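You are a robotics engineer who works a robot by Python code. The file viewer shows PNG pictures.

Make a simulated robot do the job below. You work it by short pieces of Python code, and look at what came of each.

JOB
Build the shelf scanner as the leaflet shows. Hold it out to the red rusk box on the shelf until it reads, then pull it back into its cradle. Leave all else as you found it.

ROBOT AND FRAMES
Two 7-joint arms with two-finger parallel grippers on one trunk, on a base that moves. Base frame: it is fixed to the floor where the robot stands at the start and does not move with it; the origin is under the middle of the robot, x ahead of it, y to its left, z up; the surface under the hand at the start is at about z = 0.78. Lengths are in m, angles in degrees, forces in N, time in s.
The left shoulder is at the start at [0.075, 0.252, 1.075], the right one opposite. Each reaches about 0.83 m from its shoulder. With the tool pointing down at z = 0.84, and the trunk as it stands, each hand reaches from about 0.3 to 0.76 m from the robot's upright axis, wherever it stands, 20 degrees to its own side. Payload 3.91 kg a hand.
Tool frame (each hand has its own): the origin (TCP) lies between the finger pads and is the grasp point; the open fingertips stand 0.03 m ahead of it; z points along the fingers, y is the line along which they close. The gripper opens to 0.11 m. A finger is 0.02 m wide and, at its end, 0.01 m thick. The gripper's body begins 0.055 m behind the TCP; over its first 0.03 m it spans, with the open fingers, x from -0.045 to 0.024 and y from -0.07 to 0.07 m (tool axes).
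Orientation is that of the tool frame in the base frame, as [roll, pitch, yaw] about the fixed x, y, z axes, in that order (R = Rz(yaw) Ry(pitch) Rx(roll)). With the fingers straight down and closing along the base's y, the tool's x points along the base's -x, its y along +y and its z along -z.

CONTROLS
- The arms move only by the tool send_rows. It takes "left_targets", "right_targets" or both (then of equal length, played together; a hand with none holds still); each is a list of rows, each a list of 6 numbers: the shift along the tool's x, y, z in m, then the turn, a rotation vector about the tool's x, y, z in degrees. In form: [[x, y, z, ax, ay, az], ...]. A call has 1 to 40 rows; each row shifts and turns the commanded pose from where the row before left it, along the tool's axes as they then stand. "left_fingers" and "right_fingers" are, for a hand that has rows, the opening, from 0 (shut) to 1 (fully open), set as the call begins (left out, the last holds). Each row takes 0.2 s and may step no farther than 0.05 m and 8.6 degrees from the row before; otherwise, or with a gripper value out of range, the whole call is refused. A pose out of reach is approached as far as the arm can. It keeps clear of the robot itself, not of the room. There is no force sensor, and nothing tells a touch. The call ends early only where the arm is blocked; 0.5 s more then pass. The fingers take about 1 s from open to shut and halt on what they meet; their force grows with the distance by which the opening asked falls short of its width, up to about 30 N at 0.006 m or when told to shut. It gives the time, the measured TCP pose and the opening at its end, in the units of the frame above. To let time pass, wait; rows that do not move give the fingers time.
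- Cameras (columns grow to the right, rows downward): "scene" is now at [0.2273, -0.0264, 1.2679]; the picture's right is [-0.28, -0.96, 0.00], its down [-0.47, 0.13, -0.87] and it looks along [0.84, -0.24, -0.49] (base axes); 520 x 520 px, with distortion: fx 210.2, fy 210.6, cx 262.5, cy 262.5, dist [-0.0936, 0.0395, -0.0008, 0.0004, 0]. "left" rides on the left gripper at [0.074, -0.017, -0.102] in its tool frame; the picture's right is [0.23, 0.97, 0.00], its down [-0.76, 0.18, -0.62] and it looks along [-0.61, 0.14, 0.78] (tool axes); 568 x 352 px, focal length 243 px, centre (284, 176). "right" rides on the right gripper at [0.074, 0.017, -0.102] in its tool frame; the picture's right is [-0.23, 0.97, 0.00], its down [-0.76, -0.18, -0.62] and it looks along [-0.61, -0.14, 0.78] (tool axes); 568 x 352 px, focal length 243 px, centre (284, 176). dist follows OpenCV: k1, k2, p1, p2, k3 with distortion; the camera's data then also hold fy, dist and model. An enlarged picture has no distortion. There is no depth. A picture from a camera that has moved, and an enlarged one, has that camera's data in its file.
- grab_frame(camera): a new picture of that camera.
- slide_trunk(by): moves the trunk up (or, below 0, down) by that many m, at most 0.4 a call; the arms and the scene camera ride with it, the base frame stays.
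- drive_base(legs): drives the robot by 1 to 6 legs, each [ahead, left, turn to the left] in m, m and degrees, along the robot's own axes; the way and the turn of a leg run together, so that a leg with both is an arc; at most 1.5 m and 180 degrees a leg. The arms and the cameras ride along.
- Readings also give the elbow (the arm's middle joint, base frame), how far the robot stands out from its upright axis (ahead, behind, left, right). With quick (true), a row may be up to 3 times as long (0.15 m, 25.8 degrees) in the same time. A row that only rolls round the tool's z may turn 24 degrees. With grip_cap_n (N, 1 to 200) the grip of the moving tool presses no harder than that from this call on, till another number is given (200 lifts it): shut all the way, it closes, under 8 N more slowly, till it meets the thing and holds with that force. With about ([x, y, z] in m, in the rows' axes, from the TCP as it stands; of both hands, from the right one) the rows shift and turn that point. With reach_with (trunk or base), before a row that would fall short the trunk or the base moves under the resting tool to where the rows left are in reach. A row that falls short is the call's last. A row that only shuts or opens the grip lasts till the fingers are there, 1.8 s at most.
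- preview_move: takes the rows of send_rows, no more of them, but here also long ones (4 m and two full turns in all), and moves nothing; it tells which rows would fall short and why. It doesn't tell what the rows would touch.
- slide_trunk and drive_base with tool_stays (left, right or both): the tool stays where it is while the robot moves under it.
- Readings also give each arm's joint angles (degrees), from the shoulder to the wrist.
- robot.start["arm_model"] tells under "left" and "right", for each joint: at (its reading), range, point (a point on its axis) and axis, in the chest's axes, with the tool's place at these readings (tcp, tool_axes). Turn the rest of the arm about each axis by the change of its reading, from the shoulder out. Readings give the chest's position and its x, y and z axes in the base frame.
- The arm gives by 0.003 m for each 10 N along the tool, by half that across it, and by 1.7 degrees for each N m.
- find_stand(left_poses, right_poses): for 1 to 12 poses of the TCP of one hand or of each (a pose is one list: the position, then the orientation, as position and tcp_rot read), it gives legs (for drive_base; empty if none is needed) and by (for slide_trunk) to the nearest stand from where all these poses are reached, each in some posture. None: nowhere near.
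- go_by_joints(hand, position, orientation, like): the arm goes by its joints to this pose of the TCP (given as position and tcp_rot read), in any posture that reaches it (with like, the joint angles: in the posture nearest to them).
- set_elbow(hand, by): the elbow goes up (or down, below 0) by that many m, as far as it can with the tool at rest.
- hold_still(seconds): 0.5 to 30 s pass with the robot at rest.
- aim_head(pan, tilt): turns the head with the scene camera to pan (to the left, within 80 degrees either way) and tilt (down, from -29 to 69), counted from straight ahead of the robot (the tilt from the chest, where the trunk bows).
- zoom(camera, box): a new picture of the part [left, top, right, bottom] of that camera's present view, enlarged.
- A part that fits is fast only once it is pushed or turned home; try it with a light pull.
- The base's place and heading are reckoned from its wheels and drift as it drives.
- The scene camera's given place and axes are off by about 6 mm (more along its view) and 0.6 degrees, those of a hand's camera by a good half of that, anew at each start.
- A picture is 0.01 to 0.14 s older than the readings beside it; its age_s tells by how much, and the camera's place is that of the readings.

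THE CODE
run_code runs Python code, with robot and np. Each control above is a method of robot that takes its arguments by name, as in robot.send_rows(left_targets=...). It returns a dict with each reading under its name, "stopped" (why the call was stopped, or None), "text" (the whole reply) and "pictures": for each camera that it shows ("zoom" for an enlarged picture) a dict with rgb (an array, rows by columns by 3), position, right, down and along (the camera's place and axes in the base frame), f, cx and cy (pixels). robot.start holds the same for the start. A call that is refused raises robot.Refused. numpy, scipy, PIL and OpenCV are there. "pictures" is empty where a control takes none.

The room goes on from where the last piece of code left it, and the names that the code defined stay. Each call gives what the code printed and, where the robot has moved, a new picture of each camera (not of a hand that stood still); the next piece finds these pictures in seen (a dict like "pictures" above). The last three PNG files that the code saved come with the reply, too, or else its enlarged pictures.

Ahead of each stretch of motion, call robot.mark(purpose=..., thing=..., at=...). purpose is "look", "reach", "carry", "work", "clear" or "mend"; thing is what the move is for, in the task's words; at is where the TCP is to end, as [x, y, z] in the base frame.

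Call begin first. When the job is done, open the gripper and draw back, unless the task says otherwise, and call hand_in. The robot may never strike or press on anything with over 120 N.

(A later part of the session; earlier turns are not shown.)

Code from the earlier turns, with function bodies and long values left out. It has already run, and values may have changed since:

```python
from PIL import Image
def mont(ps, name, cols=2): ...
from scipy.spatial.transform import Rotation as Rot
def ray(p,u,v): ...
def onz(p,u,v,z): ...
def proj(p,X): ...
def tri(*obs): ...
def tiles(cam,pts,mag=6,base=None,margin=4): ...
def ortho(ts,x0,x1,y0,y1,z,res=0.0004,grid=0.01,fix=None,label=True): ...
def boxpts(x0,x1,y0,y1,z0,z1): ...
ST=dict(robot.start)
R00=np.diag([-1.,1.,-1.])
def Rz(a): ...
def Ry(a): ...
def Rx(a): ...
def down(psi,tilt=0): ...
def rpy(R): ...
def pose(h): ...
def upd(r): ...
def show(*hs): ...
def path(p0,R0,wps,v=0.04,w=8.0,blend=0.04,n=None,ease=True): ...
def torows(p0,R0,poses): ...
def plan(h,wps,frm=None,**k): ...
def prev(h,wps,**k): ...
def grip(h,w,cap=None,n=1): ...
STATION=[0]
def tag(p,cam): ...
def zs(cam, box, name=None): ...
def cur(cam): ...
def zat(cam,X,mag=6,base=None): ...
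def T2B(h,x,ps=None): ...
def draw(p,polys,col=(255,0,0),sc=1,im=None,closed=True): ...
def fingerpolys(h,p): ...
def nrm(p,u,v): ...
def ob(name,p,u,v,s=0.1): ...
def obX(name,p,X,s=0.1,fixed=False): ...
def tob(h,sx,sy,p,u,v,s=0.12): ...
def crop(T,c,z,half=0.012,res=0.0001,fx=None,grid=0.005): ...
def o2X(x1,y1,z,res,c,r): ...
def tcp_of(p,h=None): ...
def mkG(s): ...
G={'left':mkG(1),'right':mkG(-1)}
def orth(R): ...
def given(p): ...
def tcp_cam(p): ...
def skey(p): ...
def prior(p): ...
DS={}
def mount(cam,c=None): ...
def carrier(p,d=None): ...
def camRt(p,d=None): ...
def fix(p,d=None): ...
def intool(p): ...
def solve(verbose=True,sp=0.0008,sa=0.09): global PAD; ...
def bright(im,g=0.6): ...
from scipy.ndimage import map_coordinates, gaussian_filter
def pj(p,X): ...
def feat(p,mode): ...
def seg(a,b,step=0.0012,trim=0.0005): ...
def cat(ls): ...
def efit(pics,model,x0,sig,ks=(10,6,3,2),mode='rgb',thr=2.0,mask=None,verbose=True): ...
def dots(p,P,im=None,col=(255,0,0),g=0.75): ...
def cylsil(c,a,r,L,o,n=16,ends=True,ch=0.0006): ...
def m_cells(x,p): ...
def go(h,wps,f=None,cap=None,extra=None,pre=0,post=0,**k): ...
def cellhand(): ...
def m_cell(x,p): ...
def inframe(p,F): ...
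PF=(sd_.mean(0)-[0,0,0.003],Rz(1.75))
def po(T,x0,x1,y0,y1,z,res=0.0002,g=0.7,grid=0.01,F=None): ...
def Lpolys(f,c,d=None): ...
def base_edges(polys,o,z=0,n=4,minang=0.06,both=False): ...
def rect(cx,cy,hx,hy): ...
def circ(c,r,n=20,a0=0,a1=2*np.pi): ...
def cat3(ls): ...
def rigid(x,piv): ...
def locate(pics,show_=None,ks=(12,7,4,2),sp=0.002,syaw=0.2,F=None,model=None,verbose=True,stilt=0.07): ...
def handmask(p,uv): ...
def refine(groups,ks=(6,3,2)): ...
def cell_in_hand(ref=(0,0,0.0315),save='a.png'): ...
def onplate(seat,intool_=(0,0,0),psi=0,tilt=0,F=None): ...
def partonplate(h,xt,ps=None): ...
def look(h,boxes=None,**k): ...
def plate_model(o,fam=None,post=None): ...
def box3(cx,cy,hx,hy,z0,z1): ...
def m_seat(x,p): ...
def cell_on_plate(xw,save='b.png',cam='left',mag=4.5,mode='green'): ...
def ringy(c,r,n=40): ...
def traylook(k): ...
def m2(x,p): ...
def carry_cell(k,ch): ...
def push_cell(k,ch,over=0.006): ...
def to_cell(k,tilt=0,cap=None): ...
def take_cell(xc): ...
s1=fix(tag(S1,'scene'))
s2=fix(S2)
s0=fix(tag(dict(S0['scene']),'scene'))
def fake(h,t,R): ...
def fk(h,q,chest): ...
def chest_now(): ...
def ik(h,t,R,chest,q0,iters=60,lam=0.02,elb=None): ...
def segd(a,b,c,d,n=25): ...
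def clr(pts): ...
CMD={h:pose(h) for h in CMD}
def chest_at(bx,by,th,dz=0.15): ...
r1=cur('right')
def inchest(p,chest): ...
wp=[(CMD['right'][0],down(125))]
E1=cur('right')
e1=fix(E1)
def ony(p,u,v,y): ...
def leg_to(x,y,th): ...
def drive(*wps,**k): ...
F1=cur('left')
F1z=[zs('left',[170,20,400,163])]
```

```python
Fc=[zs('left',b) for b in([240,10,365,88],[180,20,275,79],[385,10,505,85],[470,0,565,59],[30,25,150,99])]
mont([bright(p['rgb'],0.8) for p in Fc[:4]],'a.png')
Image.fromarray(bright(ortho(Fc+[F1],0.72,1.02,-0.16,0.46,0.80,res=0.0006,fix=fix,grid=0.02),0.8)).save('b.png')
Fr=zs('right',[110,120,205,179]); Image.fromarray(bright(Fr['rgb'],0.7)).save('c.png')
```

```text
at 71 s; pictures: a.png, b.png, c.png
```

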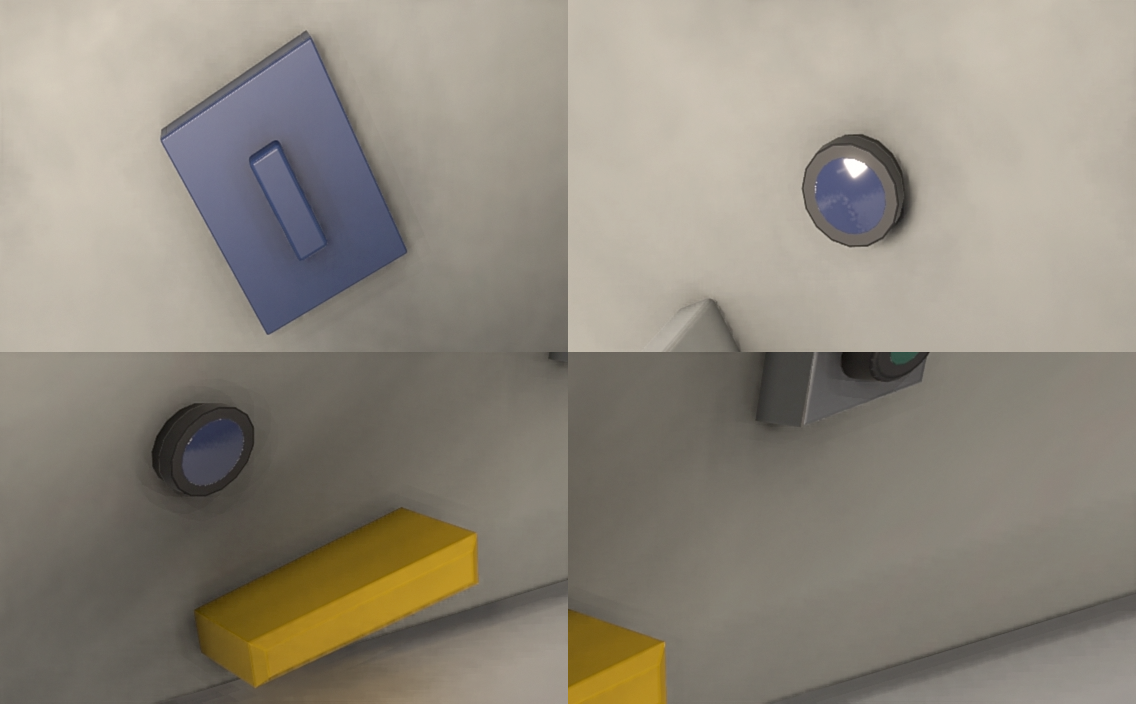

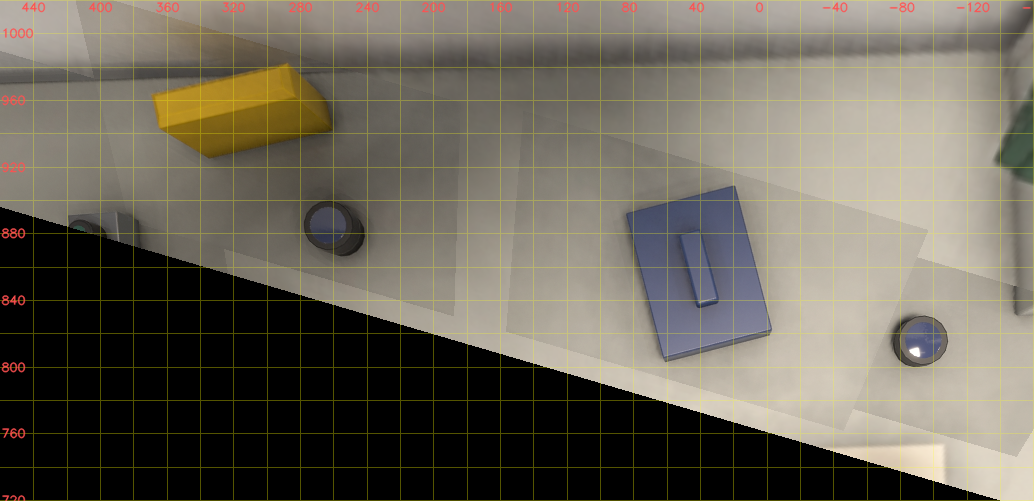

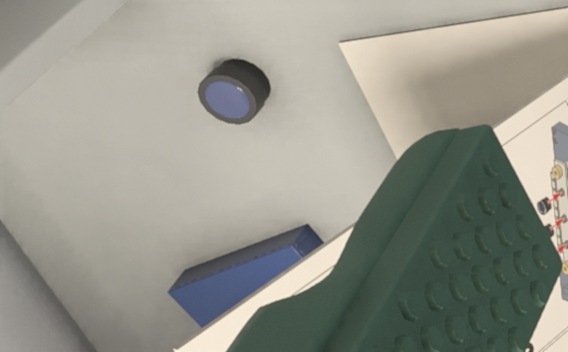

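```python
LT=(np.array([0.70,0.312,1.045]),np.array([0.712,-0.111,1.045])); LL=(LT[0],np.array([0.555,0.305,0.785]))
def simpath(h,q,wps,chest=None,n=8,frm=None):
    chest=chest or chest_now(); p0,R0,_,_=fk(h,q,chest); out=[]
    for p,R in path(p0,R0,wps,v=0.03,ease=False):
        q,e,pts=ik(h,p,R,chest,q,iters=15); out.append((p,e,clr(pts),q,pts))
    return out
def rep(out,step=3):
    for p,e,c,q,pts in out[step-1::step]+[out[-1]]: print(p.round(3),'e%.3f clr %.3f'%(e,c),q.round().astype(int),'elb',pts[3].round(3))
q=np.array(ST['left_joint angles']); cov=np.array([0.856,0.041,0.84])
wps=[(cov+[0,0,0.22],down(14.5)),(cov,None)]
rep(simpath('left',q,wps))
t,R=pose('left')
for e_ in(0.05,0.1,0.2):
    q2,e,pts=ik('left',t,R,chest_now(),q,elb=np.array(ST['left_elbow'])+[0,-0.5*e_,e_*1.3]); print('start',q2.round(),pts[3],e)
    rep(simpath('left',q2,wps),5)
```

```text
[0.837 0.028 1.122] e0.000 clr 0.187 [  98   36  -70   74   81 -106   60] elb [0.688 0.286 1.231]
[0.855 0.04  1.047] e0.000 clr 0.152 [ 91  37 -71  72  77 -99  76] elb [0.685 0.295 1.196]
[0.856 0.041 0.958] e0.000 clr 0.110 [ 84  36 -73  68  74 -90  75] elb [0.678 0.293 1.158]
[0.856 0.041 0.87 ] e0.000 clr 0.060 [ 77  32 -75  60  71 -80  71] elb [0.666 0.276 1.121]
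[0.856 0.041 0.84 ] e0.000 clr 0.043 [ 75  30 -76  56  70 -77  69] elb [0.661 0.267 1.109]
start [ 117.   35.  -90.   74.   99. -102.   40.] [0.68   0.2845 1.3168] 8.295629011815334e-17
[0.851 0.037 1.073] e0.000 clr 0.219 [107  38 -95  72  94 -89  74] elb [0.687 0.3   1.264]
[0.856 0.041 0.929] e0.000 clr 0.137 [ 94  36 -99  66  89 -75  75] elb [0.686 0.286 1.197]
[0.856 0.041 0.84 ] e0.000 clr 0.081 [  86   30 -100   56   88  -67   71] elb [0.675 0.26  1.151]
start [ 133.   32. -118.   74.  117.  -88.   35.] [0.6581 0.2812 1.3811] 3.379611498099253e-16
[0.851 0.037 1.073] e0.000 clr 0.260 [ 124   33 -126   72  115  -74   70] elb [0.676 0.282 1.334]
[0.856 0.041 0.929] e0.000 clr 0.159 [ 109   30 -129   66  112  -61   73] elb [0.688 0.258 1.259]
[0.856 0.041 0.84 ] e0.000 clr 0.107 [  98   26 -128   56  112  -55   69] elb [0.683 0.233 1.198]
start [ 146.   21. -146.   74.  141.  -75.   25.] [0.6201 0.248  1.4418] 2.9032918424936145e-16
[0.851 0.037 1.073] e0.000 clr 0.261 [ 133   25 -146   72  133  -65   63] elb [0.659 0.252 1.376]
[0.856 0.041 0.929] e0.000 clr 0.162 [ 116   24 -146   66  129  -53   67] elb [0.681 0.229 1.29 ]
[0.856 0.041 0.84 ] e0.000 clr 0.112 [ 103   20 -145   56  129  -48   64] elb [0.68  0.208 1.221]
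at 71 s; pictures: none, as the robot has not moved
```

```python
robot.mark(purpose='reach', thing='battery cover', at=[0.856,0.041,0.84])
r=upd(robot.set_elbow(hand='left',by=0.115)); show('left'); CMD['left']=pose('left')
def armclr(h='left'):
    p,R,pts,ax=fk(h,ST[h+'_joint angles'],chest_now()); c=clr(pts); print('clearance to leaflet edge %.3f'%c,'elbow',pts[3].round(3),'q',ST[h+'_joint angles']); return c
o=simpath('left',np.array(ST['left_joint angles']),wps); rep(o,5); assert o[-1][2]>0.095
r=go('left',[(cov+[0,0,0.22],down(14.5)),([0.856,0.041,0.915],None)],f=0.036,blend=0.08); armclr()
```

```text
left [0.8168, 0.0135, 1.1932] [180.0, 0.2, 150.7] w 0.062 q [133.3, 31.2, -118.2, 73.1, 117.9, -87.9, 35.2] elb [0.6616, 0.2814, 1.3802]
t 73.1 base [0.2136, 0.0726, -29.7] chest [0.215, 0.0701, 1.2442] stopped None
[0.851 0.037 1.073] e0.000 clr 0.261 [ 125   33 -127   73  116  -74   70] elb [0.677 0.282 1.335]
[0.856 0.041 0.929] e0.000 clr 0.160 [ 110   30 -130   67  112  -61   73] elb [0.689 0.259 1.26 ]
[0.856 0.041 0.84 ] e0.000 clr 0.108 [  98   26 -129   57  112  -54   69] elb [0.685 0.234 1.199]
go left 11 rows -> [0.8578 0.0418 0.9156] err mm [1.8 0.8 0.6] deg [0.17 0.15 0.1 ] w 0.0358
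clearance to leaflet edge 0.150 elbow [0.69  0.265 1.235] q [104.4, 31.6, -121.2, 65.2, 105.5, -63.9, 73.6]
at 76 s; pictures: scene, left
```

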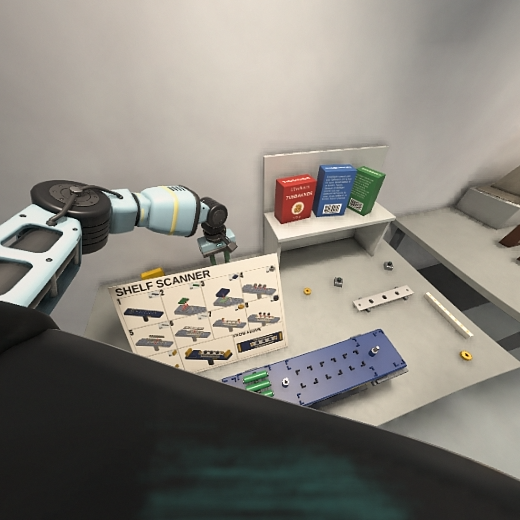

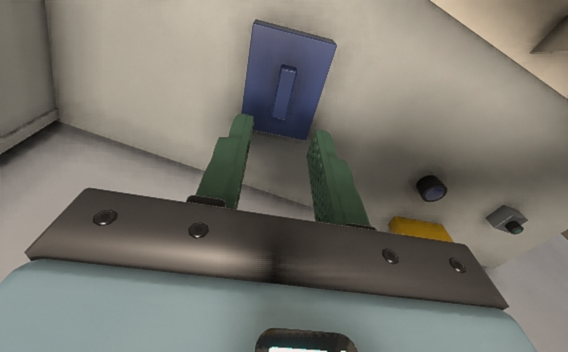

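```python
def boxE(b,n=10,trim=0.0015):
    cx,cy,hx,hy,z0,z1=b; r_=rect(cx,cy,hx,hy); L=[]
    for i in range(4):
        a,c=r_[i],r_[(i+1)%4]
        for z in(z0,z1): L.append(seg([*a,z],[*c,z],step=n,trim=trim))
        L.append(seg([*a,z0],[*a,z1],step=max(3,n//3),trim=min(trim,0.2*(z1-z0))))
    return cat(L)
def hidden(P,o,b,eps=0.0004):
    cx,cy,hx,hy,z0,z1=b; lo=np.array([cx-hx,cy-hy,z0])+eps; hi=np.array([cx+hx,cy+hy,z1])-eps
    d=o-P; d=np.where(np.abs(d)<1e-9,1e-9,d); t0=(lo-P)/d; t1=(hi-P)/d
    tn=np.minimum(t0,t1).max(1); tf=np.maximum(t0,t1).min(1); return (tn<tf)&(tf>0)&(tn<1)
def fingerboxes(w):
    out=[]
    for s in(1,-1): out+=[(0,s*(w/2+0.0045),0.0115,0.006,-0.06,0.032),(0,s*(w/2+0.008),0.0115,0.0085,-0.06,0.009)]
    return out+[(-0.01,0,0.036,0.072,-0.1,-0.054)]
def handvis(p,P):
    """P in the frame of picture p; True where the picture's own gripper does not hide it"""
    if p['cam'] not in G: return np.ones(len(P),bool)
    m,M=mount(p['cam']); Rc=np.stack([p['right'],p['down'],p['along']],1); Pt=((P-p['position'])@Rc)@M.T+m
    v=np.ones(len(P),bool)
    for b in fingerboxes(p['w'][p['cam']]): v&=~hidden(Pt,m,b,0)
    return v
def objmodel(boxes,t,R,p,extra=None,n=10,occ=()):
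    o=R.T@(p['position']-t); P,T=cat([boxE(b,n) for b in boxes]+([e[:2] for e in extra(o)] if extra else [])); V=np.ones(len(P),bool)
    for b in list(boxes)+list(occ): V&=~hidden(P,o,b)
    P=P@R.T+t; return P,T@R.T,V&handvis(p,P)
def showfit(Q,m,x,name='a.png',g=0.7):
    ims=[]
    for q in Q: M=m(x,q); ims.append(dots(q,M[0][M[2]] if len(M)>2 else M[0],g=g))
    mont(ims,name)
F2=[zs('left',[185,10,400,143])]
def covboxes(d): return [(0,0,d[0],d[1],0,d[2]),(0,0,d[3],d[4],d[2],d[5])]
def m_cov(x,p):
    off=x[10:13] if p['position'][2]>1.2 else 0
    return objmodel(covboxes(x[4:10]),x[:3]+off,Rz(np.degrees(x[3])),p)
Q=[fix(F2[0]),fix(Fc[0])]
x0=[0.856,0.041,0.78,np.radians(14.5),0.045,0.0345,0.021,0.021,0.006,0.033,0,0,0]
xv=efit(Q,m_cov,x0,[.003,.003,.001,.03,.001,.001,.003,.002,.001,.003,.001,.001,.001],ks=(14,8,4,2),thr=1.0)
showfit(Q,m_cov,xv); print(carrier(F2[0])[0])
```

```text
efit n 266 med px 0.61 x [ 0.8578  0.0434  0.7792  0.2554  0.0445  0.0337  0.0216  0.0221  0.0055  0.0265 -0.0005 -0.0028  0.0004]
[0.8577 0.0411 0.9159]
at 76 s; pictures: a.png
```

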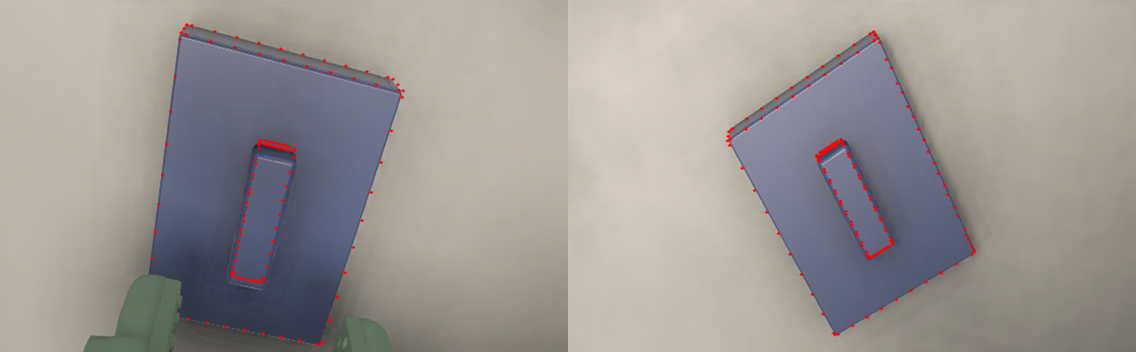

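```python
F2+=[zs('left',b) for b in([240,8,345,73],[230,80,335,145])]
mont([bright(p['rgb'],0.6) for p in F2[1:]],'a.png')
q=fix(F2[0])
for u,v in((268,220),):
    for z in(0.81,0.813,0.816,0.819): print(z,onz(q,277,160,z),onz(q,247,286,z))
print([onz(q,u,v,0.80).round(4) for u,v in((181,36),(401,96),(321,346))])
```

```text
0.81 [0.8387 0.0389 0.81  ] [0.8798 0.0493 0.81  ]
0.813 [0.838  0.0384 0.813 ] [0.8785 0.0487 0.813 ]
0.816 [0.8373 0.038  0.816 ] [0.8772 0.0481 0.816 ]
0.819 [0.8366 0.0375 0.819 ] [0.8759 0.0474 0.819 ]
[array([0.8239, 0.    , 0.8   ]), array([0.8076, 0.0649, 0.8   ]), array([0.8933, 0.0878, 0.8   ])]
at 76 s; pictures: a.png
```

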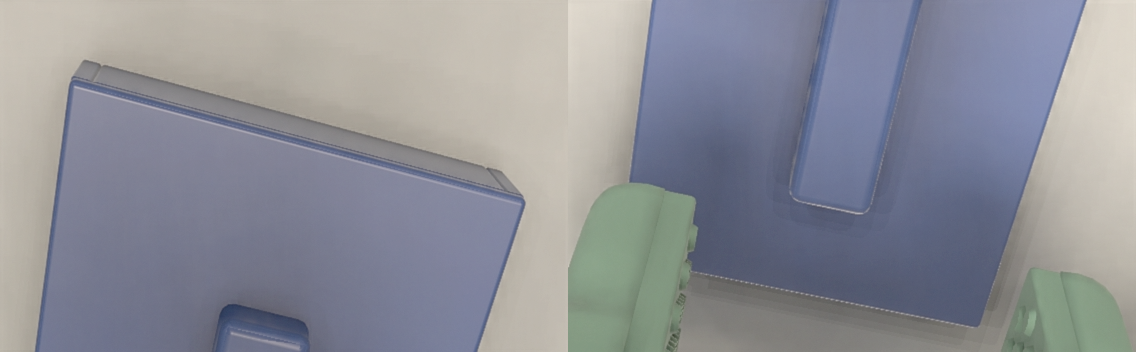

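```python
COV=[0.045,0.034,0.022,0.022,0.006,0.035]
def m_cov(x,p): return objmodel(covboxes(x[4:10]),x[:3],Rz(np.degrees(x[3])),p)
Q=[fix(p) for p in F2]
xv=efit(Q,m_cov,[0.858,0.0432,0.7795,np.radians(14.5)]+COV,[.003,.003,.0005,.03,.0005,.0005,.001,.001,.0005,.0007],ks=(8,4,2),thr=1.0)
CMD['left']=carrier(F2[0]); ya=np.degrees(xv[3])
r=go('left',[([xv[0],xv[1],0.8375],down(ya))],v=0.025); c=armclr()
grip('left',0)
F3=[zs('left',b) for b in([150,10,420,177],)]
Q=[intool(p) for p in F3]
def m_covh(x,p): return objmodel(covboxes(COV),x[:3],Rot.from_rotvec(x[3:6]).as_matrix()@R00,p)
COV=list(xv[4:10])
xh=efit(Q,m_covh,[0,0,0.058,0,0,0],[.002,.001,.001,.005,.005,.01],ks=(12,8,4,2),thr=1.0); showfit(Q,m_covh,xh)
```

```text
efit n 240 med px 0.41 x [0.8578 0.0429 0.7794 0.2527 0.0444 0.0335 0.0219 0.0208 0.0055 0.0358]
go left 5 rows -> [0.8557 0.042  0.8389] err mm [-2.1 -0.9  1.4] deg [ 0.15 -0.17  0.12] w 0.0358
clearance to leaflet edge 0.102 elbow [0.684 0.245 1.186] q [95.0, 27.7, -121.4, 56.6, 104.7, -57.6, 70.6]
grip left 0.0126 [0.8557, 0.042, 0.8388] None
efit n 80 med px 0.31 x [-0.0011 -0.0001  0.0597 -0.0039  0.0244 -0.0018]
at 78 s; pictures: scene, left, a.png
```

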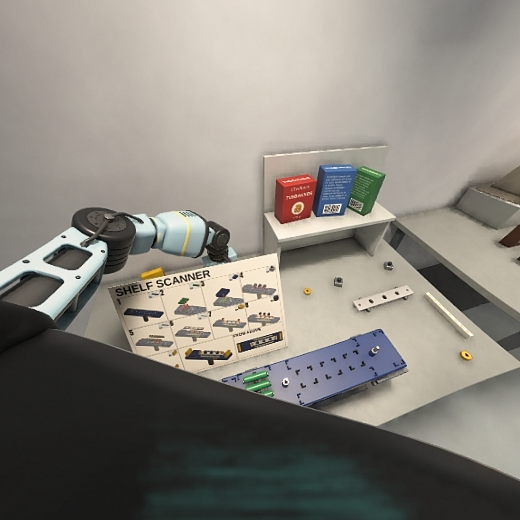

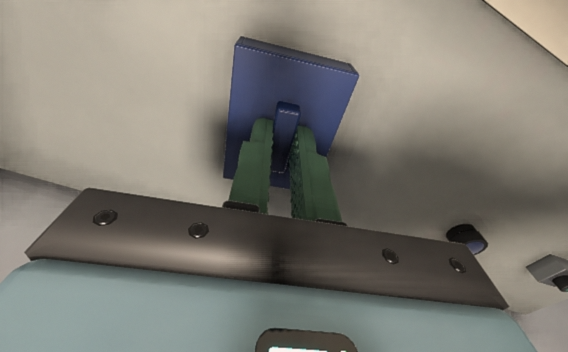

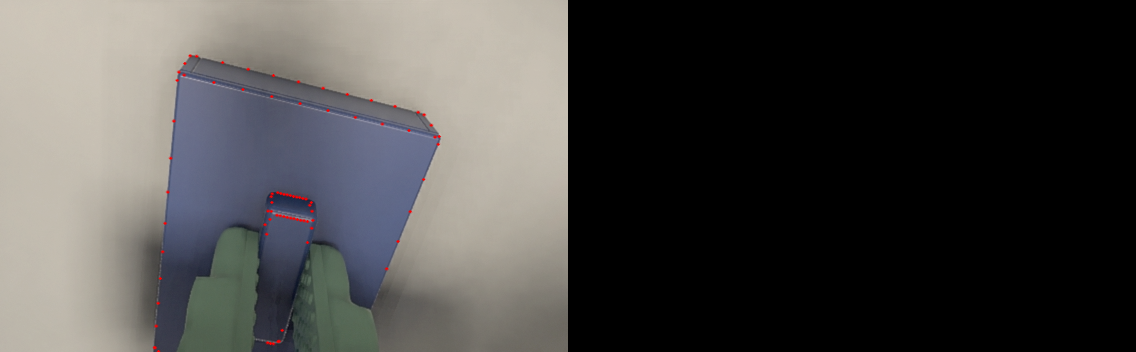

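```python
xh=efit(Q,m_covh,[0,0,0.0595,0,0,0],[.002,.001,.0003,.0003,.0003,.01],ks=(6,4,2),thr=1.0); covh=xh.copy()
qn=np.array([130,40,-88,100,105,-95,50.])
def test(h,st,poses,q0):
    ch_=chest_at(*st); print('stand',st)
    for nm,(t,R) in poses.items():
        q,e,pts=ik(h,np.array(t),R,ch_,q0); rel=Rz(-st[2])@(np.array(t)-[st[0],st[1],0])
        print('  %-6s e%.3f clr %.3f'%(nm,e,clr(pts)),q.round().astype(int),'rel',rel.round(2),'elb',pts[3].round(2))
PS=dict(cover=onplate([0,0,0],[0,0,0.06]),m0=onplate([0,-0.108,0.035],psi=0),m0b=onplate([0,-0.108,0.035],psi=-90),M3=([0.875,0.405,0.815],down(0)),LB=([0.883,0.262,0.82],down(-20)),BB=([0.95,0.31,0.845],down(15,-20)),bump=onplate([0,0.055,0.06],psi=0),bar=([0.43,0.35,0.815],down(0)))
for st in((0.19,0.25,-25,0.05),(0.15,0.27,-25,0.03),(0.17,0.3,-30,0.05)): test('left',st,PS,qn)
```

```text
efit n 79 med px 0.75 x [-0.0014 -0.0001  0.0585 -0.      0.0001 -0.007 ]
stand (0.19, 0.25, -25, 0.05)
  cover  e0.000 clr 0.190 [131  -7 -94 102 103 -82 134] rel [ 0.32 -0.12  0.99] elb [0.61 0.25 1.21]
  m0     e0.008 clr 0.168 [116 -22 -87  72  89 -93 122] rel [ 0.37 -0.21  0.96] elb [0.56 0.19 1.13]
  m0b    e0.008 clr 0.187 [123 -22 -93  72  97 -86  31] rel [ 0.37 -0.21  0.96] elb [0.56 0.19 1.17]
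  M3     e0.000 clr 0.193 [ 108   56 -100   78   89  -72   47] rel [0.56 0.43 0.82] elb [0.65 0.6  1.1 ]
  LB     e0.000 clr 0.120 [108  36 -98  65  89 -75  34] rel [0.62 0.3  0.82] elb [0.69 0.49 1.09]
  BB     e0.000 clr 0.138 [ 111   40 -101   68   72  -68   74] rel [0.66 0.38 0.84] elb [0.68 0.51 1.1 ]
  bump   e0.000 clr 0.187 [132   0 -94 115 103 -80 140] rel [ 0.3  -0.07  0.99] elb [0.64 0.29 1.22]
  bar    e0.098 clr 0.115 [  98   40 -117  143   59  -82  133] rel [0.18 0.19 0.82] elb [0.67 0.52 1.04]
stand (0.15, 0.27, -25, 0.03)
  cover  e0.000 clr 0.192 [133  -6 -93  95 104 -85 127] rel [ 0.36 -0.12  0.99] elb [0.58 0.28 1.2 ]
  m0     e0.018 clr 0.195 [120 -22 -85  64  90 -94 115] rel [ 0.41 -0.21  0.96] elb [0.53 0.2  1.13]
  m0b    e0.016 clr 0.217 [129 -22 -95  64 103 -85  24] rel [ 0.41 -0.21  0.96] elb [0.52 0.21 1.17]
  M3     e0.000 clr 0.187 [111  50 -98  67  91 -76  42] rel [0.6  0.43 0.82] elb [0.63 0.58 1.08]
  LB     e0.000 clr 0.097 [111  28 -95  49  91 -79  26] rel [0.67 0.3  0.82] elb [0.65 0.46 1.07]
  BB     e0.000 clr 0.120 [113  33 -98  53  75 -69  65] rel [0.71 0.37 0.84] elb [0.65 0.49 1.08]
  bump   e0.000 clr 0.184 [134   2 -92 109 104 -84 132] rel [ 0.34 -0.07  0.99] elb [0.6  0.32 1.2 ]
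  bar    e0.078 clr 0.142 [ 108   44 -113  143   68  -80  127] rel [0.22 0.19 0.82] elb [0.64 0.55 1.05]
stand (0.17, 0.3, -30, 0.05)
  cover  e0.000 clr 0.192 [130  -6 -95  93 103 -83 130] rel [ 0.37 -0.12  0.99] elb [0.6  0.27 1.21]
  m0     e0.022 clr 0.189 [115 -22 -85  61  86 -93 116] rel [ 0.43 -0.21  0.96] elb [0.53 0.2  1.13]
  m0b    e0.022 clr 0.210 [124 -22 -96  61 100 -85  26] rel [ 0.43 -0.21  0.96] elb [0.53 0.21 1.17]
  M3     e0.000 clr 0.195 [ 108   56 -100   75   90  -72   49] rel [0.56 0.44 0.82] elb [0.66 0.61 1.1 ]
  LB     e0.000 clr 0.119 [108  35 -97  58  90 -76  34] rel [0.64 0.32 0.82] elb [0.68 0.49 1.09]
  BB     e0.000 clr 0.139 [ 111   40 -101   63   73  -69   74] rel [0.67 0.4  0.84] elb [0.68 0.51 1.1 ]
  bump   e0.000 clr 0.185 [131   1 -95 107 102 -82 136] rel [ 0.34 -0.07  0.99] elb [0.62 0.3  1.21]
  bar    e0.070 clr 0.125 [ 101   38 -115  143   61  -81  140] rel [0.2  0.17 0.82] elb [0.68 0.51 1.05]
at 78 s; pictures: none, as the robot has not moved
```

```python
SL=(0.175,0.2,-30,0.05); test('left',SL,PS,qn)
def go2(wl,wr,fl=None,fr=None,cap=None,**k):
    rl,pl=plan('left',wl,frm=CMD['left'],**k); rr,pr=plan('right',wr,frm=CMD['right'],**k)
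    n=max(len(rl),len(rr))
    if len(rl)<n: rl,pl=plan('left',wl,frm=CMD['left'],n=n,**k)
    if len(rr)<n: rr,pr=plan('right',wr,frm=CMD['right'],n=n,**k)
    for i in range(0,n,40):
        a=dict(left_targets=rl[i:i+40],right_targets=rr[i:i+40])
        if fl is not None: a['left_fingers']=fl/0.11
        if fr is not None: a['right_fingers']=fr/0.11
        if cap is not None: a['grip_cap_n']=cap
        r=upd(robot.send_rows(**a))
        if r['stopped']: print('STOPPED',r['text']); CMD.update({h:pose(h) for h in CMD}); raise RuntimeError('stopped')
    CMD['left'],CMD['right']=pl[-1],pr[-1]
    for h in CMD: print('go2',h,n,'rows ->',pose(h)[0],'err',((pose(h)[0]-CMD[h][0])*1000).round(1),'w',ST[h+'_grip_width'])
    return r
def rob(x,y,z,psi=0,tilt=0):
    bx,by,bt=ST['robot x, y, heading']; return np.array([bx,by,0])+Rz(bt)@[x,y,z],down(psi+bt,tilt)
def torob(t,R,st):
    return Rz(-st[2])@(np.array(t)-[st[0],st[1],0]),Rz(-st[2])@R
def fromrob(t,R):
    bx,by,bt=ST['robot x, y, heading']; return np.array([bx,by,0])+Rz(bt)@t,Rz(bt)@R
hv=onplate([0,0,0.06+0.10],[0,0,0.06]); print(torob(*hv,SL)[0]); hv=fromrob(*torob(*hv,SL)); print(hv[0])
c0=CMD['left'][0]
wl=[(c0+[0,0,0.36],None),(np.array([0.62,-0.02,1.19]),down(5)),hv]; wr=[rob(0.28,-0.47,1.25,0)]
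o=simpath('left',np.array(ST['left_joint angles']),wl); rep(o,4)
prev('left',wl,blend=0.08); prev('right',wr)
```

```text
stand (0.175, 0.2, -30, 0.05)
  cover  e0.000 clr 0.183 [131   6 -94 117 102 -81 141] rel [ 0.32 -0.04  0.99] elb [0.64 0.23 1.22]
  m0     e0.000 clr 0.178 [127  -8 -97  91 100 -82 130] rel [ 0.37 -0.13  0.96] elb [0.6  0.16 1.19]
  m0b    e0.000 clr 0.160 [123  -8 -93  91  96 -86  40] rel [ 0.37 -0.13  0.96] elb [0.6  0.16 1.17]
  M3     e0.000 clr 0.185 [ 109   68 -102   79   91  -70   40] rel [0.5  0.53 0.82] elb [0.64 0.57 1.11]
  LB     e0.000 clr 0.114 [108  51 -99  72  90 -74  32] rel [0.58 0.41 0.82] elb [0.68 0.48 1.1 ]
  BB     e0.000 clr 0.131 [ 111   55 -102   74   72  -66   71] rel [0.62 0.48 0.84] elb [0.67 0.5  1.11]
  bump   e0.000 clr 0.182 [132  13 -94 129 102 -80 146] rel [0.29 0.01 0.99] elb [0.66 0.27 1.22]
  bar    e0.134 clr 0.107 [  96   66 -121  143   55  -70  114] rel [0.15 0.26 0.82] elb [0.63 0.57 1.06]
[ 0.3169 -0.0374  1.1453]
[ 0.4703 -0.1168  1.1453]
[0.857 0.043 0.957] e0.000 clr 0.175 [ 109   34 -121   69  106  -67   75] elb [0.69  0.277 1.259]
[0.857 0.043 1.076] e0.000 clr 0.261 [ 121   35 -118   72  110  -79   75] elb [0.681 0.292 1.316]
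[0.844 0.039 1.19 ] e0.000 clr 0.310 [ 130   34 -115   69  114  -90   74] elb [0.666 0.291 1.366]
[0.73  0.009 1.193] e0.000 clr 0.328 [ 136   36 -113   93  116  -87   90] elb [0.655 0.308 1.388]
[ 0.617 -0.025  1.187] e0.000 clr 0.343 [ 138   30 -110  108  119  -81  105] elb [0.644 0.281 1.409]
[ 0.519 -0.085  1.16 ] e0.000 clr 0.355 [ 137   15 -107  111  120  -74  119] elb [0.624 0.196 1.421]
[ 0.47  -0.117  1.145] e0.000 clr 0.362 [ 136    6 -105  108  120  -71  124] elb [0.604 0.148 1.421]
21 rows: every row is in reach
17 rows: every row is in reach
at 78 s; pictures: scene
```

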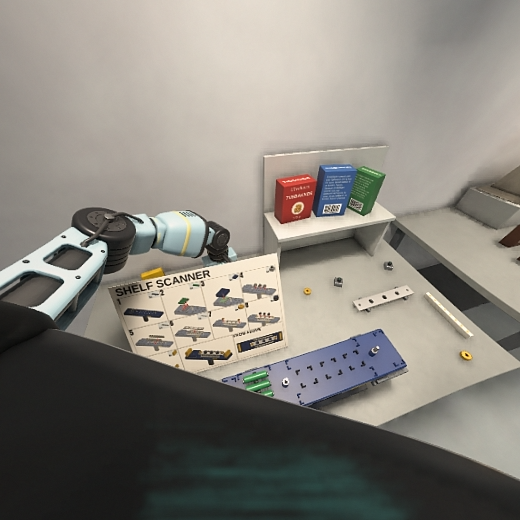

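```python
robot.mark(purpose='carry', thing='battery cover', at=list(onplate([0,0,0],[0,0,0.06])[0]))
wl=[(c0+[0,0,0.34],None),(np.array([0.62,-0.02,1.18]),down(5)),hv]
go2(wl,wr,blend=0.08)
drive(SL[:3])
r=upd(robot.slide_trunk(by=-0.10)); CMD.update({h:pose(h) for h in CMD}); show(); print(ST['chest axes'],r['text'][-200:])
```

```text
go2 left 20 rows -> [ 0.469  -0.1158  1.1437] err [-1.3  1.  -1.6] w 0.0126
go2 right 20 rows -> [ 0.2243 -0.4753  1.2504] err [ 0.3 -1.   0.4] w 0.1102
drive [[-0.097, 0.091, -0.3]] -> [0.1756, 0.1941, -30.1] None []
left [0.4266, 0.0078, 1.0445] [-179.8, 0.2, -178.5] w 0.0126 q [130.7, 6.8, -82.5, 115.2, 105.7, -92.3, 141.3] elb [0.6417, 0.2282, 1.212]
right [0.1813, -0.3485, 1.153] [-179.8, 0.4, 149.9] w 0.1102 q [66.7, 118.6, -15.0, 120.6, 123.1, -100.7, 20.1] elb [-0.1085, -0.2687, 1.2678]
t 86.2 base [0.1755, 0.1943, -30.1] chest [0.2152, 0.1732, 1.1408] stopped None
[[0.7687, -0.4477, -0.4568], [0.5032, 0.8642, 0.0], [0.3948, -0.2299, 0.8896]] tands out: [0.459, 0.292, 0.328, 0.624]
chest position: [0.2152, 0.1732, 1.1408]
chest axes: [[0.7687, -0.4477, -0.4568], [0.5032, 0.8642, 0.0], [0.3948, -0.2299, 0.8896]]
head pan, tilt: [15.0, 45.0]
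at 86 s; pictures: scene, right, left
```

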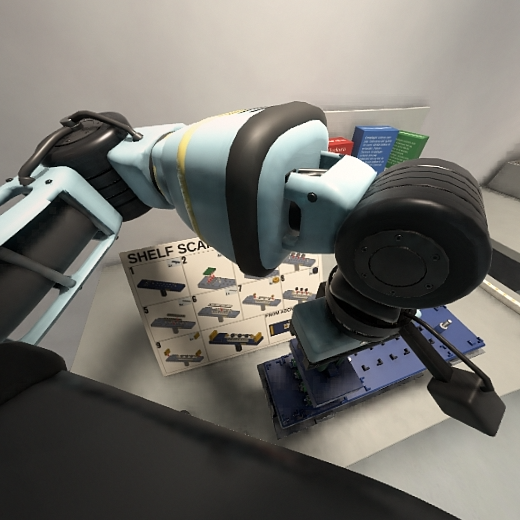

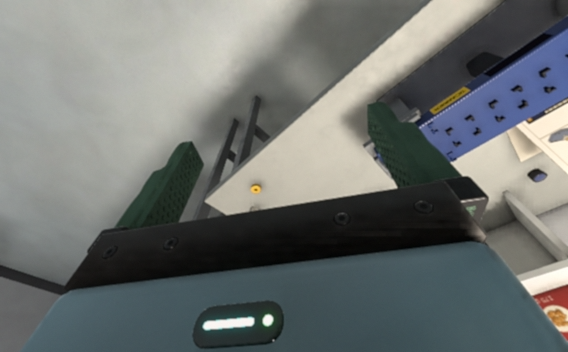

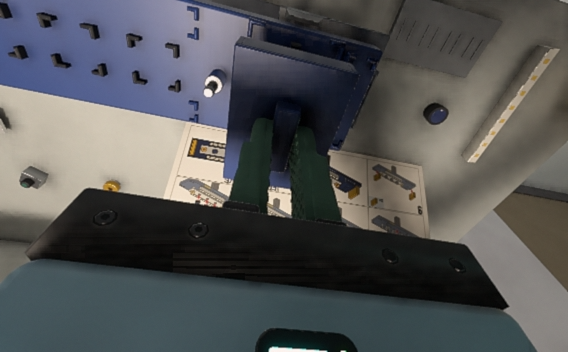

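```python
PF0=(PF[0].copy(),PF[1].copy())
def W(x): return PF[0]+PF[1]@PF0[1].T@(np.array(x,float)-PF0[0])
def Wi(x): return PF0[0]+PF0[1]@PF[1].T@(np.array(x,float)-PF[0])
def dyaw(): return np.degrees(np.arctan2(*(PF[1]@PF0[1].T)[[1,0],0]))
HELD={'left':None,'right':None}   # (boxes, t, R) in the tool frame
OCC=[(0,0,0.038,0.0255,0.003,0.0185),(0,-0.058,0.006,0.006,0,0.021),(0,-0.278,0.006,0.006,0,0.021)]
EXC={'cell0','cell1','cell2','cell3','bay'}
def vis_all(q,P):
    V=handvis(q,P)
    if q['cam'] in G and HELD[q['cam']] is not None:
        bs,t,R=HELD[q['cam']]; m,M=mount(q['cam']); Rc=np.stack([q['right'],q['down'],q['along']],1); Pt=((P-q['position'])@Rc)@M.T+m
        for b in bs: V&=~hidden((Pt-t)@R,R.T@(m-t),b,-0.001)
    return V
def locate(pics,show_=None,ks=(12,7,4,2),sp=0.002,syaw=0.2,F=None,model=None,verbose=True,stilt=0.07,rebase=False,x0=None):
    global PF
    F=F or PF; Q=[inframe(p,F) for p in pics]; o=Q[0]['position']; t,R=carrier(pics[0]); piv=F[1].T@(t-F[0]); piv[2]=0
    M=(model or plate_model)(o); V=M[2]&vis_all(Q[0],M[0])
    for b in OCC: V&=~hidden(M[0],o,b,0.001)
    M=(M[0][V],M[1][V])
    def m(x,p):
        Rr,tt=rigid(x,piv); return M[0]@Rr.T+tt,M[1]@Rr.T
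    sg=[sp,sp,min(sp,0.0015),np.radians(stilt/3),np.radians(stilt/3),np.radians(syaw)]
    xi=np.zeros(6)
    if sp>=0.004:   # coarse search in x, y and yaw
        best=-1; Gs=[]
        for q in Q:
            Ff=feat(q,'rgb'); Gs.append([gaussian_filter(np.gradient(Ff,axis=a),(1.5,1.5,0)) for a in(1,0)])
        for da in np.radians(np.arange(-2,2.1,0.5)) if syaw>0.5 else [0]:
          for dx in np.arange(-3*sp,3*sp+1e-6,0.001):
            for dy in np.arange(-3*sp,3*sp+1e-6,0.001):
                P,T=m(np.array([dx,dy,0,0,0,da]),None); s=0
                for q,(gx,gy) in zip(Q,Gs):
                    uv=pj(q,P); tt=pj(q,P+1e-4*T)-uv; tt/=np.linalg.norm(tt,axis=1,keepdims=True); ij=np.round(uv).astype(int); ok=(ij[:,0]>=0)&(ij[:,0]<gx.shape[1])&(ij[:,1]>=0)&(ij[:,1]<gx.shape[0])
                    i,j=ij[ok,1],ij[ok,0]; s+=np.minimum(np.linalg.norm(-tt[ok,1,None]*gx[i,j]+tt[ok,0,None]*gy[i,j],axis=1),12).sum()
                if s>best: best=s; xi=np.array([dx,dy,0,0,0,da])
        print('coarse',xi)
    x=efit(Q,m,xi,sg,ks=ks,mask=handmask,verbose=False)
    Rr,tt=rigid(x,piv)
    tp=Rr.T@(F[1].T@(t-F[0])-tt); Rp=Rr.T@F[1].T@R
    t0,R0=prior(pics[0])
    if rebase:
        D=R0@Rp.T; Rn=Rz(np.degrees(np.arctan2(D[1,0]-D[0,1],D[0,0]+D[1,1]))); on=t0-Rn@tp; on[2]=F[0][2]
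        PF=F=(on,Rn); print('plate now',on,'yaw %.2f'%np.degrees(np.arctan2(Rn[1,0],Rn[0,0])))
    t2,R2=F[0]+F[1]@tp,F[1]@Rp
    DS[skey(pics[0])]=np.concatenate([t2-t0,Rot.from_matrix(R2@R0.T).as_rotvec()])
    if verbose: print('locate: shift mm',((t2-t0)*1000).round(1),np.degrees(DS[skey(pics[0])][3:]).round(2),'TCP on plate',(tp*1000).round(1),'rot',Rot.from_matrix(Rp@down(0).T).as_euler('xyz',degrees=True).round(2))
    if show_ is not None:
        mont([dots(q,M[0][handmask(q,pj(q,M[0]))]) for q in [inframe(pics[i],F) for i in show_]],'a.png')
    return t2,R2
HELD['left']=(covboxes(COV),covh[:3],R00)
P,ps=look('left',boxes=([40,0,230,118],[150,0,340,118],[300,0,490,118],[0,0,150,93]),show_=[0,1,2,3],sp=0.004,syaw=0.6,rebase=True)
CMD['left']=ps
def cov_in_hand():
    Q=[intool(zs('left',[150,10,420,177]))]
    x=efit(Q,m_covh,covh,[.002,.001,.0005,.003,.003,.01],ks=(6,4,2),thr=1.0); showfit(Q,m_covh,x,'b.png'); return x
xh=cov_in_hand()
```

```text
coarse [ 0.    -0.001  0.     0.     0.     0.   ]
plate now [0.4299 0.0098 0.9253] yaw 1.55
locate: shift mm [ 0.   0.  -3.2] [0.13 0.22 0.  ] TCP on plate [ -2.9  -2.6 115.8] rot [-0.05  0.06 -0.06]
efit n 80 med px 0.55 x [-0.001  -0.0002  0.0597 -0.0004  0.0196 -0.0047]
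at 86 s; pictures: a.png, b.png
```

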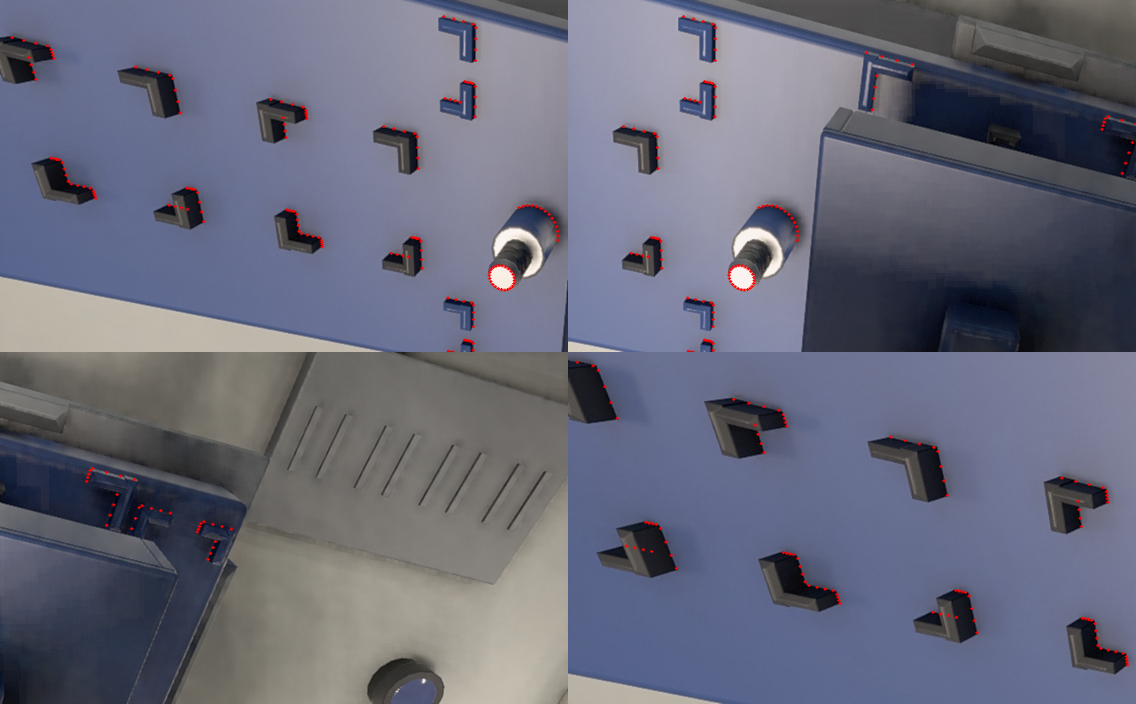

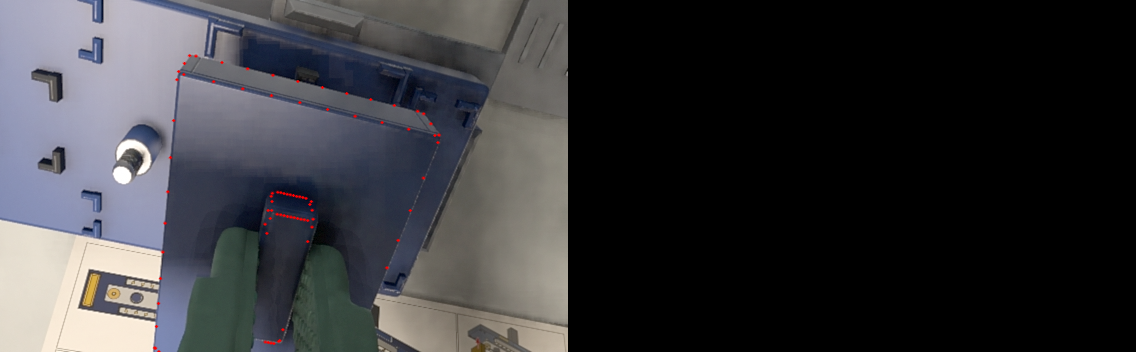

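```python
_loc=locate
def locate(pics,stilt=0.03,**k): return _loc(pics,stilt=stilt,**k)
DS.pop(skey(P[0])); ps=locate(P); CMD['left']=ps
ct=np.array([-0.0015,-0.0001,0.0593])
r=go('left',[onplate([0,0,0.03],ct,psi=-0.25),onplate([0,0,0.021],ct,psi=-0.25)],v=0.015,blend=0.004)
bx=([40,0,230,118],[150,0,340,118],[300,0,490,118],[150,80,400,200])
P,ps=look('left',boxes=bx,show_=[1,2]); print(partonplate('left',ct,ps))
```

```text
locate: shift mm [-0.4 -0.  -3.2] [ 0.16  0.01 -0.01] TCP on plate [ -3.3  -2.6 115.9] rot [-0.02 -0.16 -0.06]
go left 4 rows -> [0.4273 0.0111 1.009 ] err mm [-1.1  1.2  3.4] deg [-0.3  -0.11  0.2 ] w 0.0126
locate: shift mm [-0.3 -1.3 -1.1] [ 0.   -0.   -0.01] TCP on plate [-2.1 -0.7 81.3] rot [-0.31 -0.09 -0.05]
[-0.5  -1.1  22.02]
at 87 s; pictures: scene, left, a.png
```

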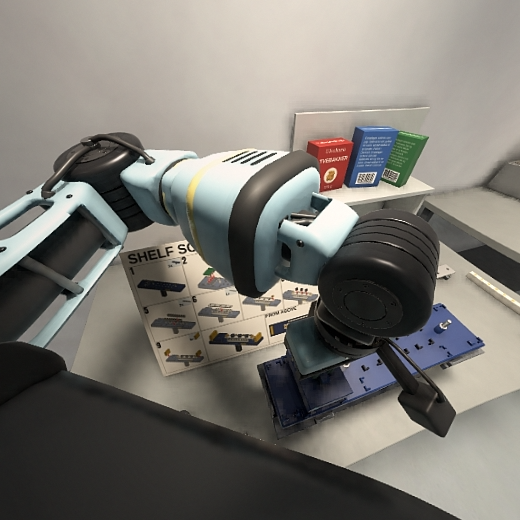

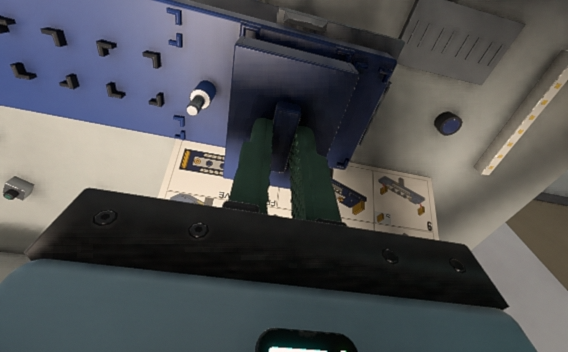

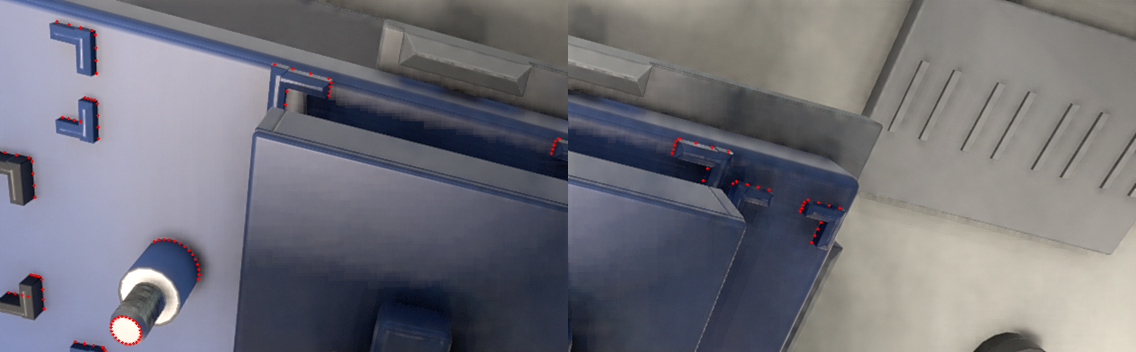

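```python
CMD['left']=ps
r=go('left',[onplate([0,0,0.012],ct,psi=-0.2),onplate([0,0,0.0065],ct,psi=-0.2)],v=0.006,blend=0.002)
P,ps=look('left',boxes=bx); e=partonplate('left',ct,ps); print(e)
CMD['left']=ps
robot.mark(purpose='work', thing='battery cover', at=list(onplate([0,0,0],ct)[0]))
if np.abs(e[:2]).max()<1.5:
    r=go('left',[onplate([0,0,0.005],ct,psi=-0.2),onplate([0,0,-0.007],ct,psi=-0.2)],v=0.004,blend=0.001,post=1)
    P,ps=look('left',boxes=bx,show_=[1,2]); xh=cov_in_hand(); print(partonplate('left',ct,ps),partonplate('left',xh[:3],ps))
```

```text
go left 4 rows -> [0.4296 0.0113 0.9915] err mm [1.2 1.4 0.4] deg [-0.21  0.3  -0.25] w 0.0126
locate: shift mm [-0.6 -0.2 -0.6] [ 0.    0.   -0.06] TCP on plate [-0.8  0.1 65.6] rot [-0.18  0.35 -0.57]
[ 0.36 -0.2   6.29]
go left 6 rows -> [0.4289 0.011  0.9864] err mm [0.5 1.1 8.8] deg [ 0.   -0.2   0.15] w 0.0126
locate: shift mm [-1.1 -0.7 -0.5] [ 0.   -0.    0.06] TCP on plate [-2.3  0.1 59.9] rot [-0.02 -0.16 -0.02]
efit n 78 med px 0.65 x [-0.0013  0.      0.0578  0.0006  0.0015 -0.0134]
[-0.58 -0.03  0.64] [-0.78  0.1   2.15]
at 90 s; pictures: scene, left, a.png, b.png
```

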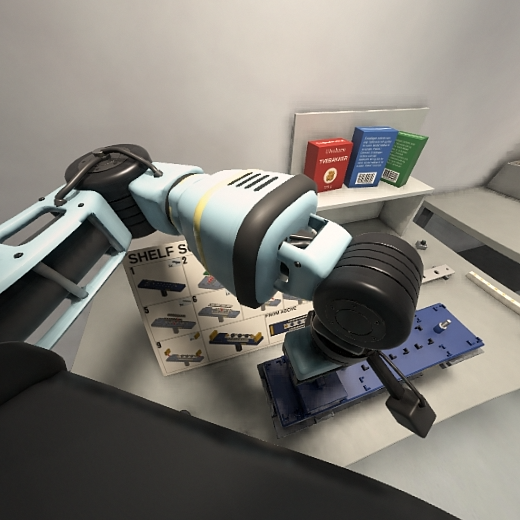

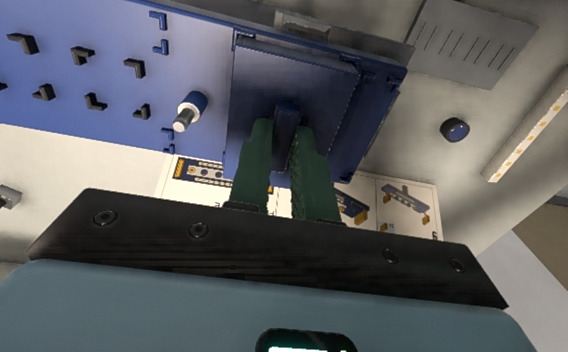

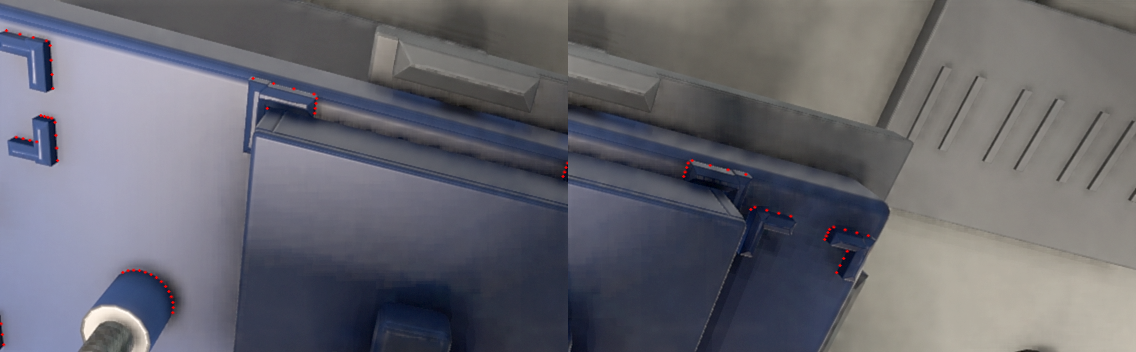

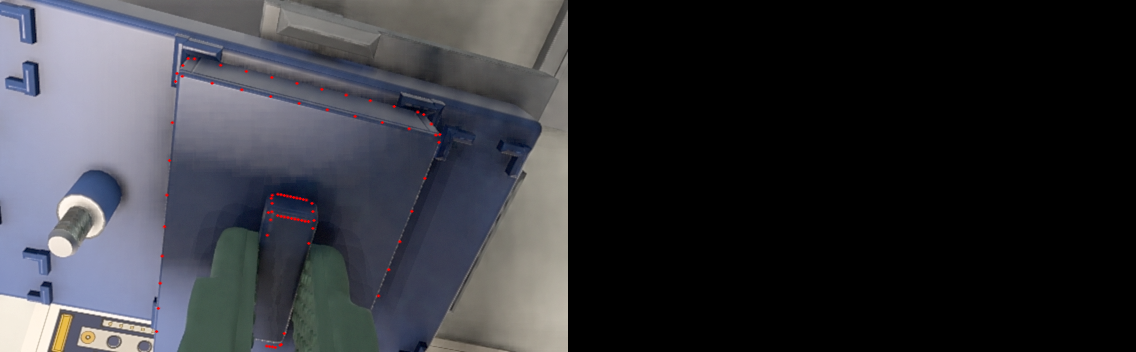

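```python
robot.mark(purpose='clear', thing='battery cover', at=list(onplate([0,0,0.03],ct)[0]))
r=go('left',[onplate([0,0,0.0005],ct,psi=-0.2)],v=0.008)
r=go('left',[onplate([0,0,0.0045],ct,psi=-0.2)],v=0.003,cap=1,f=0,pre=1)
P,ps=look('left',boxes=bx); xh=cov_in_hand(); print(partonplate('left',ct,ps),partonplate('left',xh[:3],ps))
```

```text
go left 1 rows -> [0.4289 0.0113 0.9865] err mm [0.5 1.4 1.4] deg [ 0.   -0.2   0.15] w 0.0126
go left 4 rows -> [0.4293 0.0111 0.9906] err mm [0.9 1.2 1.5] deg [ 0.21 -0.29  0.15] w 0.014
locate: shift mm [-1.1 -0.5 -1.4] [ 0.17  0.   -0.01] TCP on plate [-2.2 -0.1 63.1] rot [ 0.43 -0.27 -0.02]
efit n 82 med px 0.77 x [-0.001  -0.0005  0.0613  0.0346  0.0002 -0.0061]
[-0.43  0.22  3.82] [-0.88 -0.22  1.8 ]
at 92 s; pictures: scene, left, b.png
```

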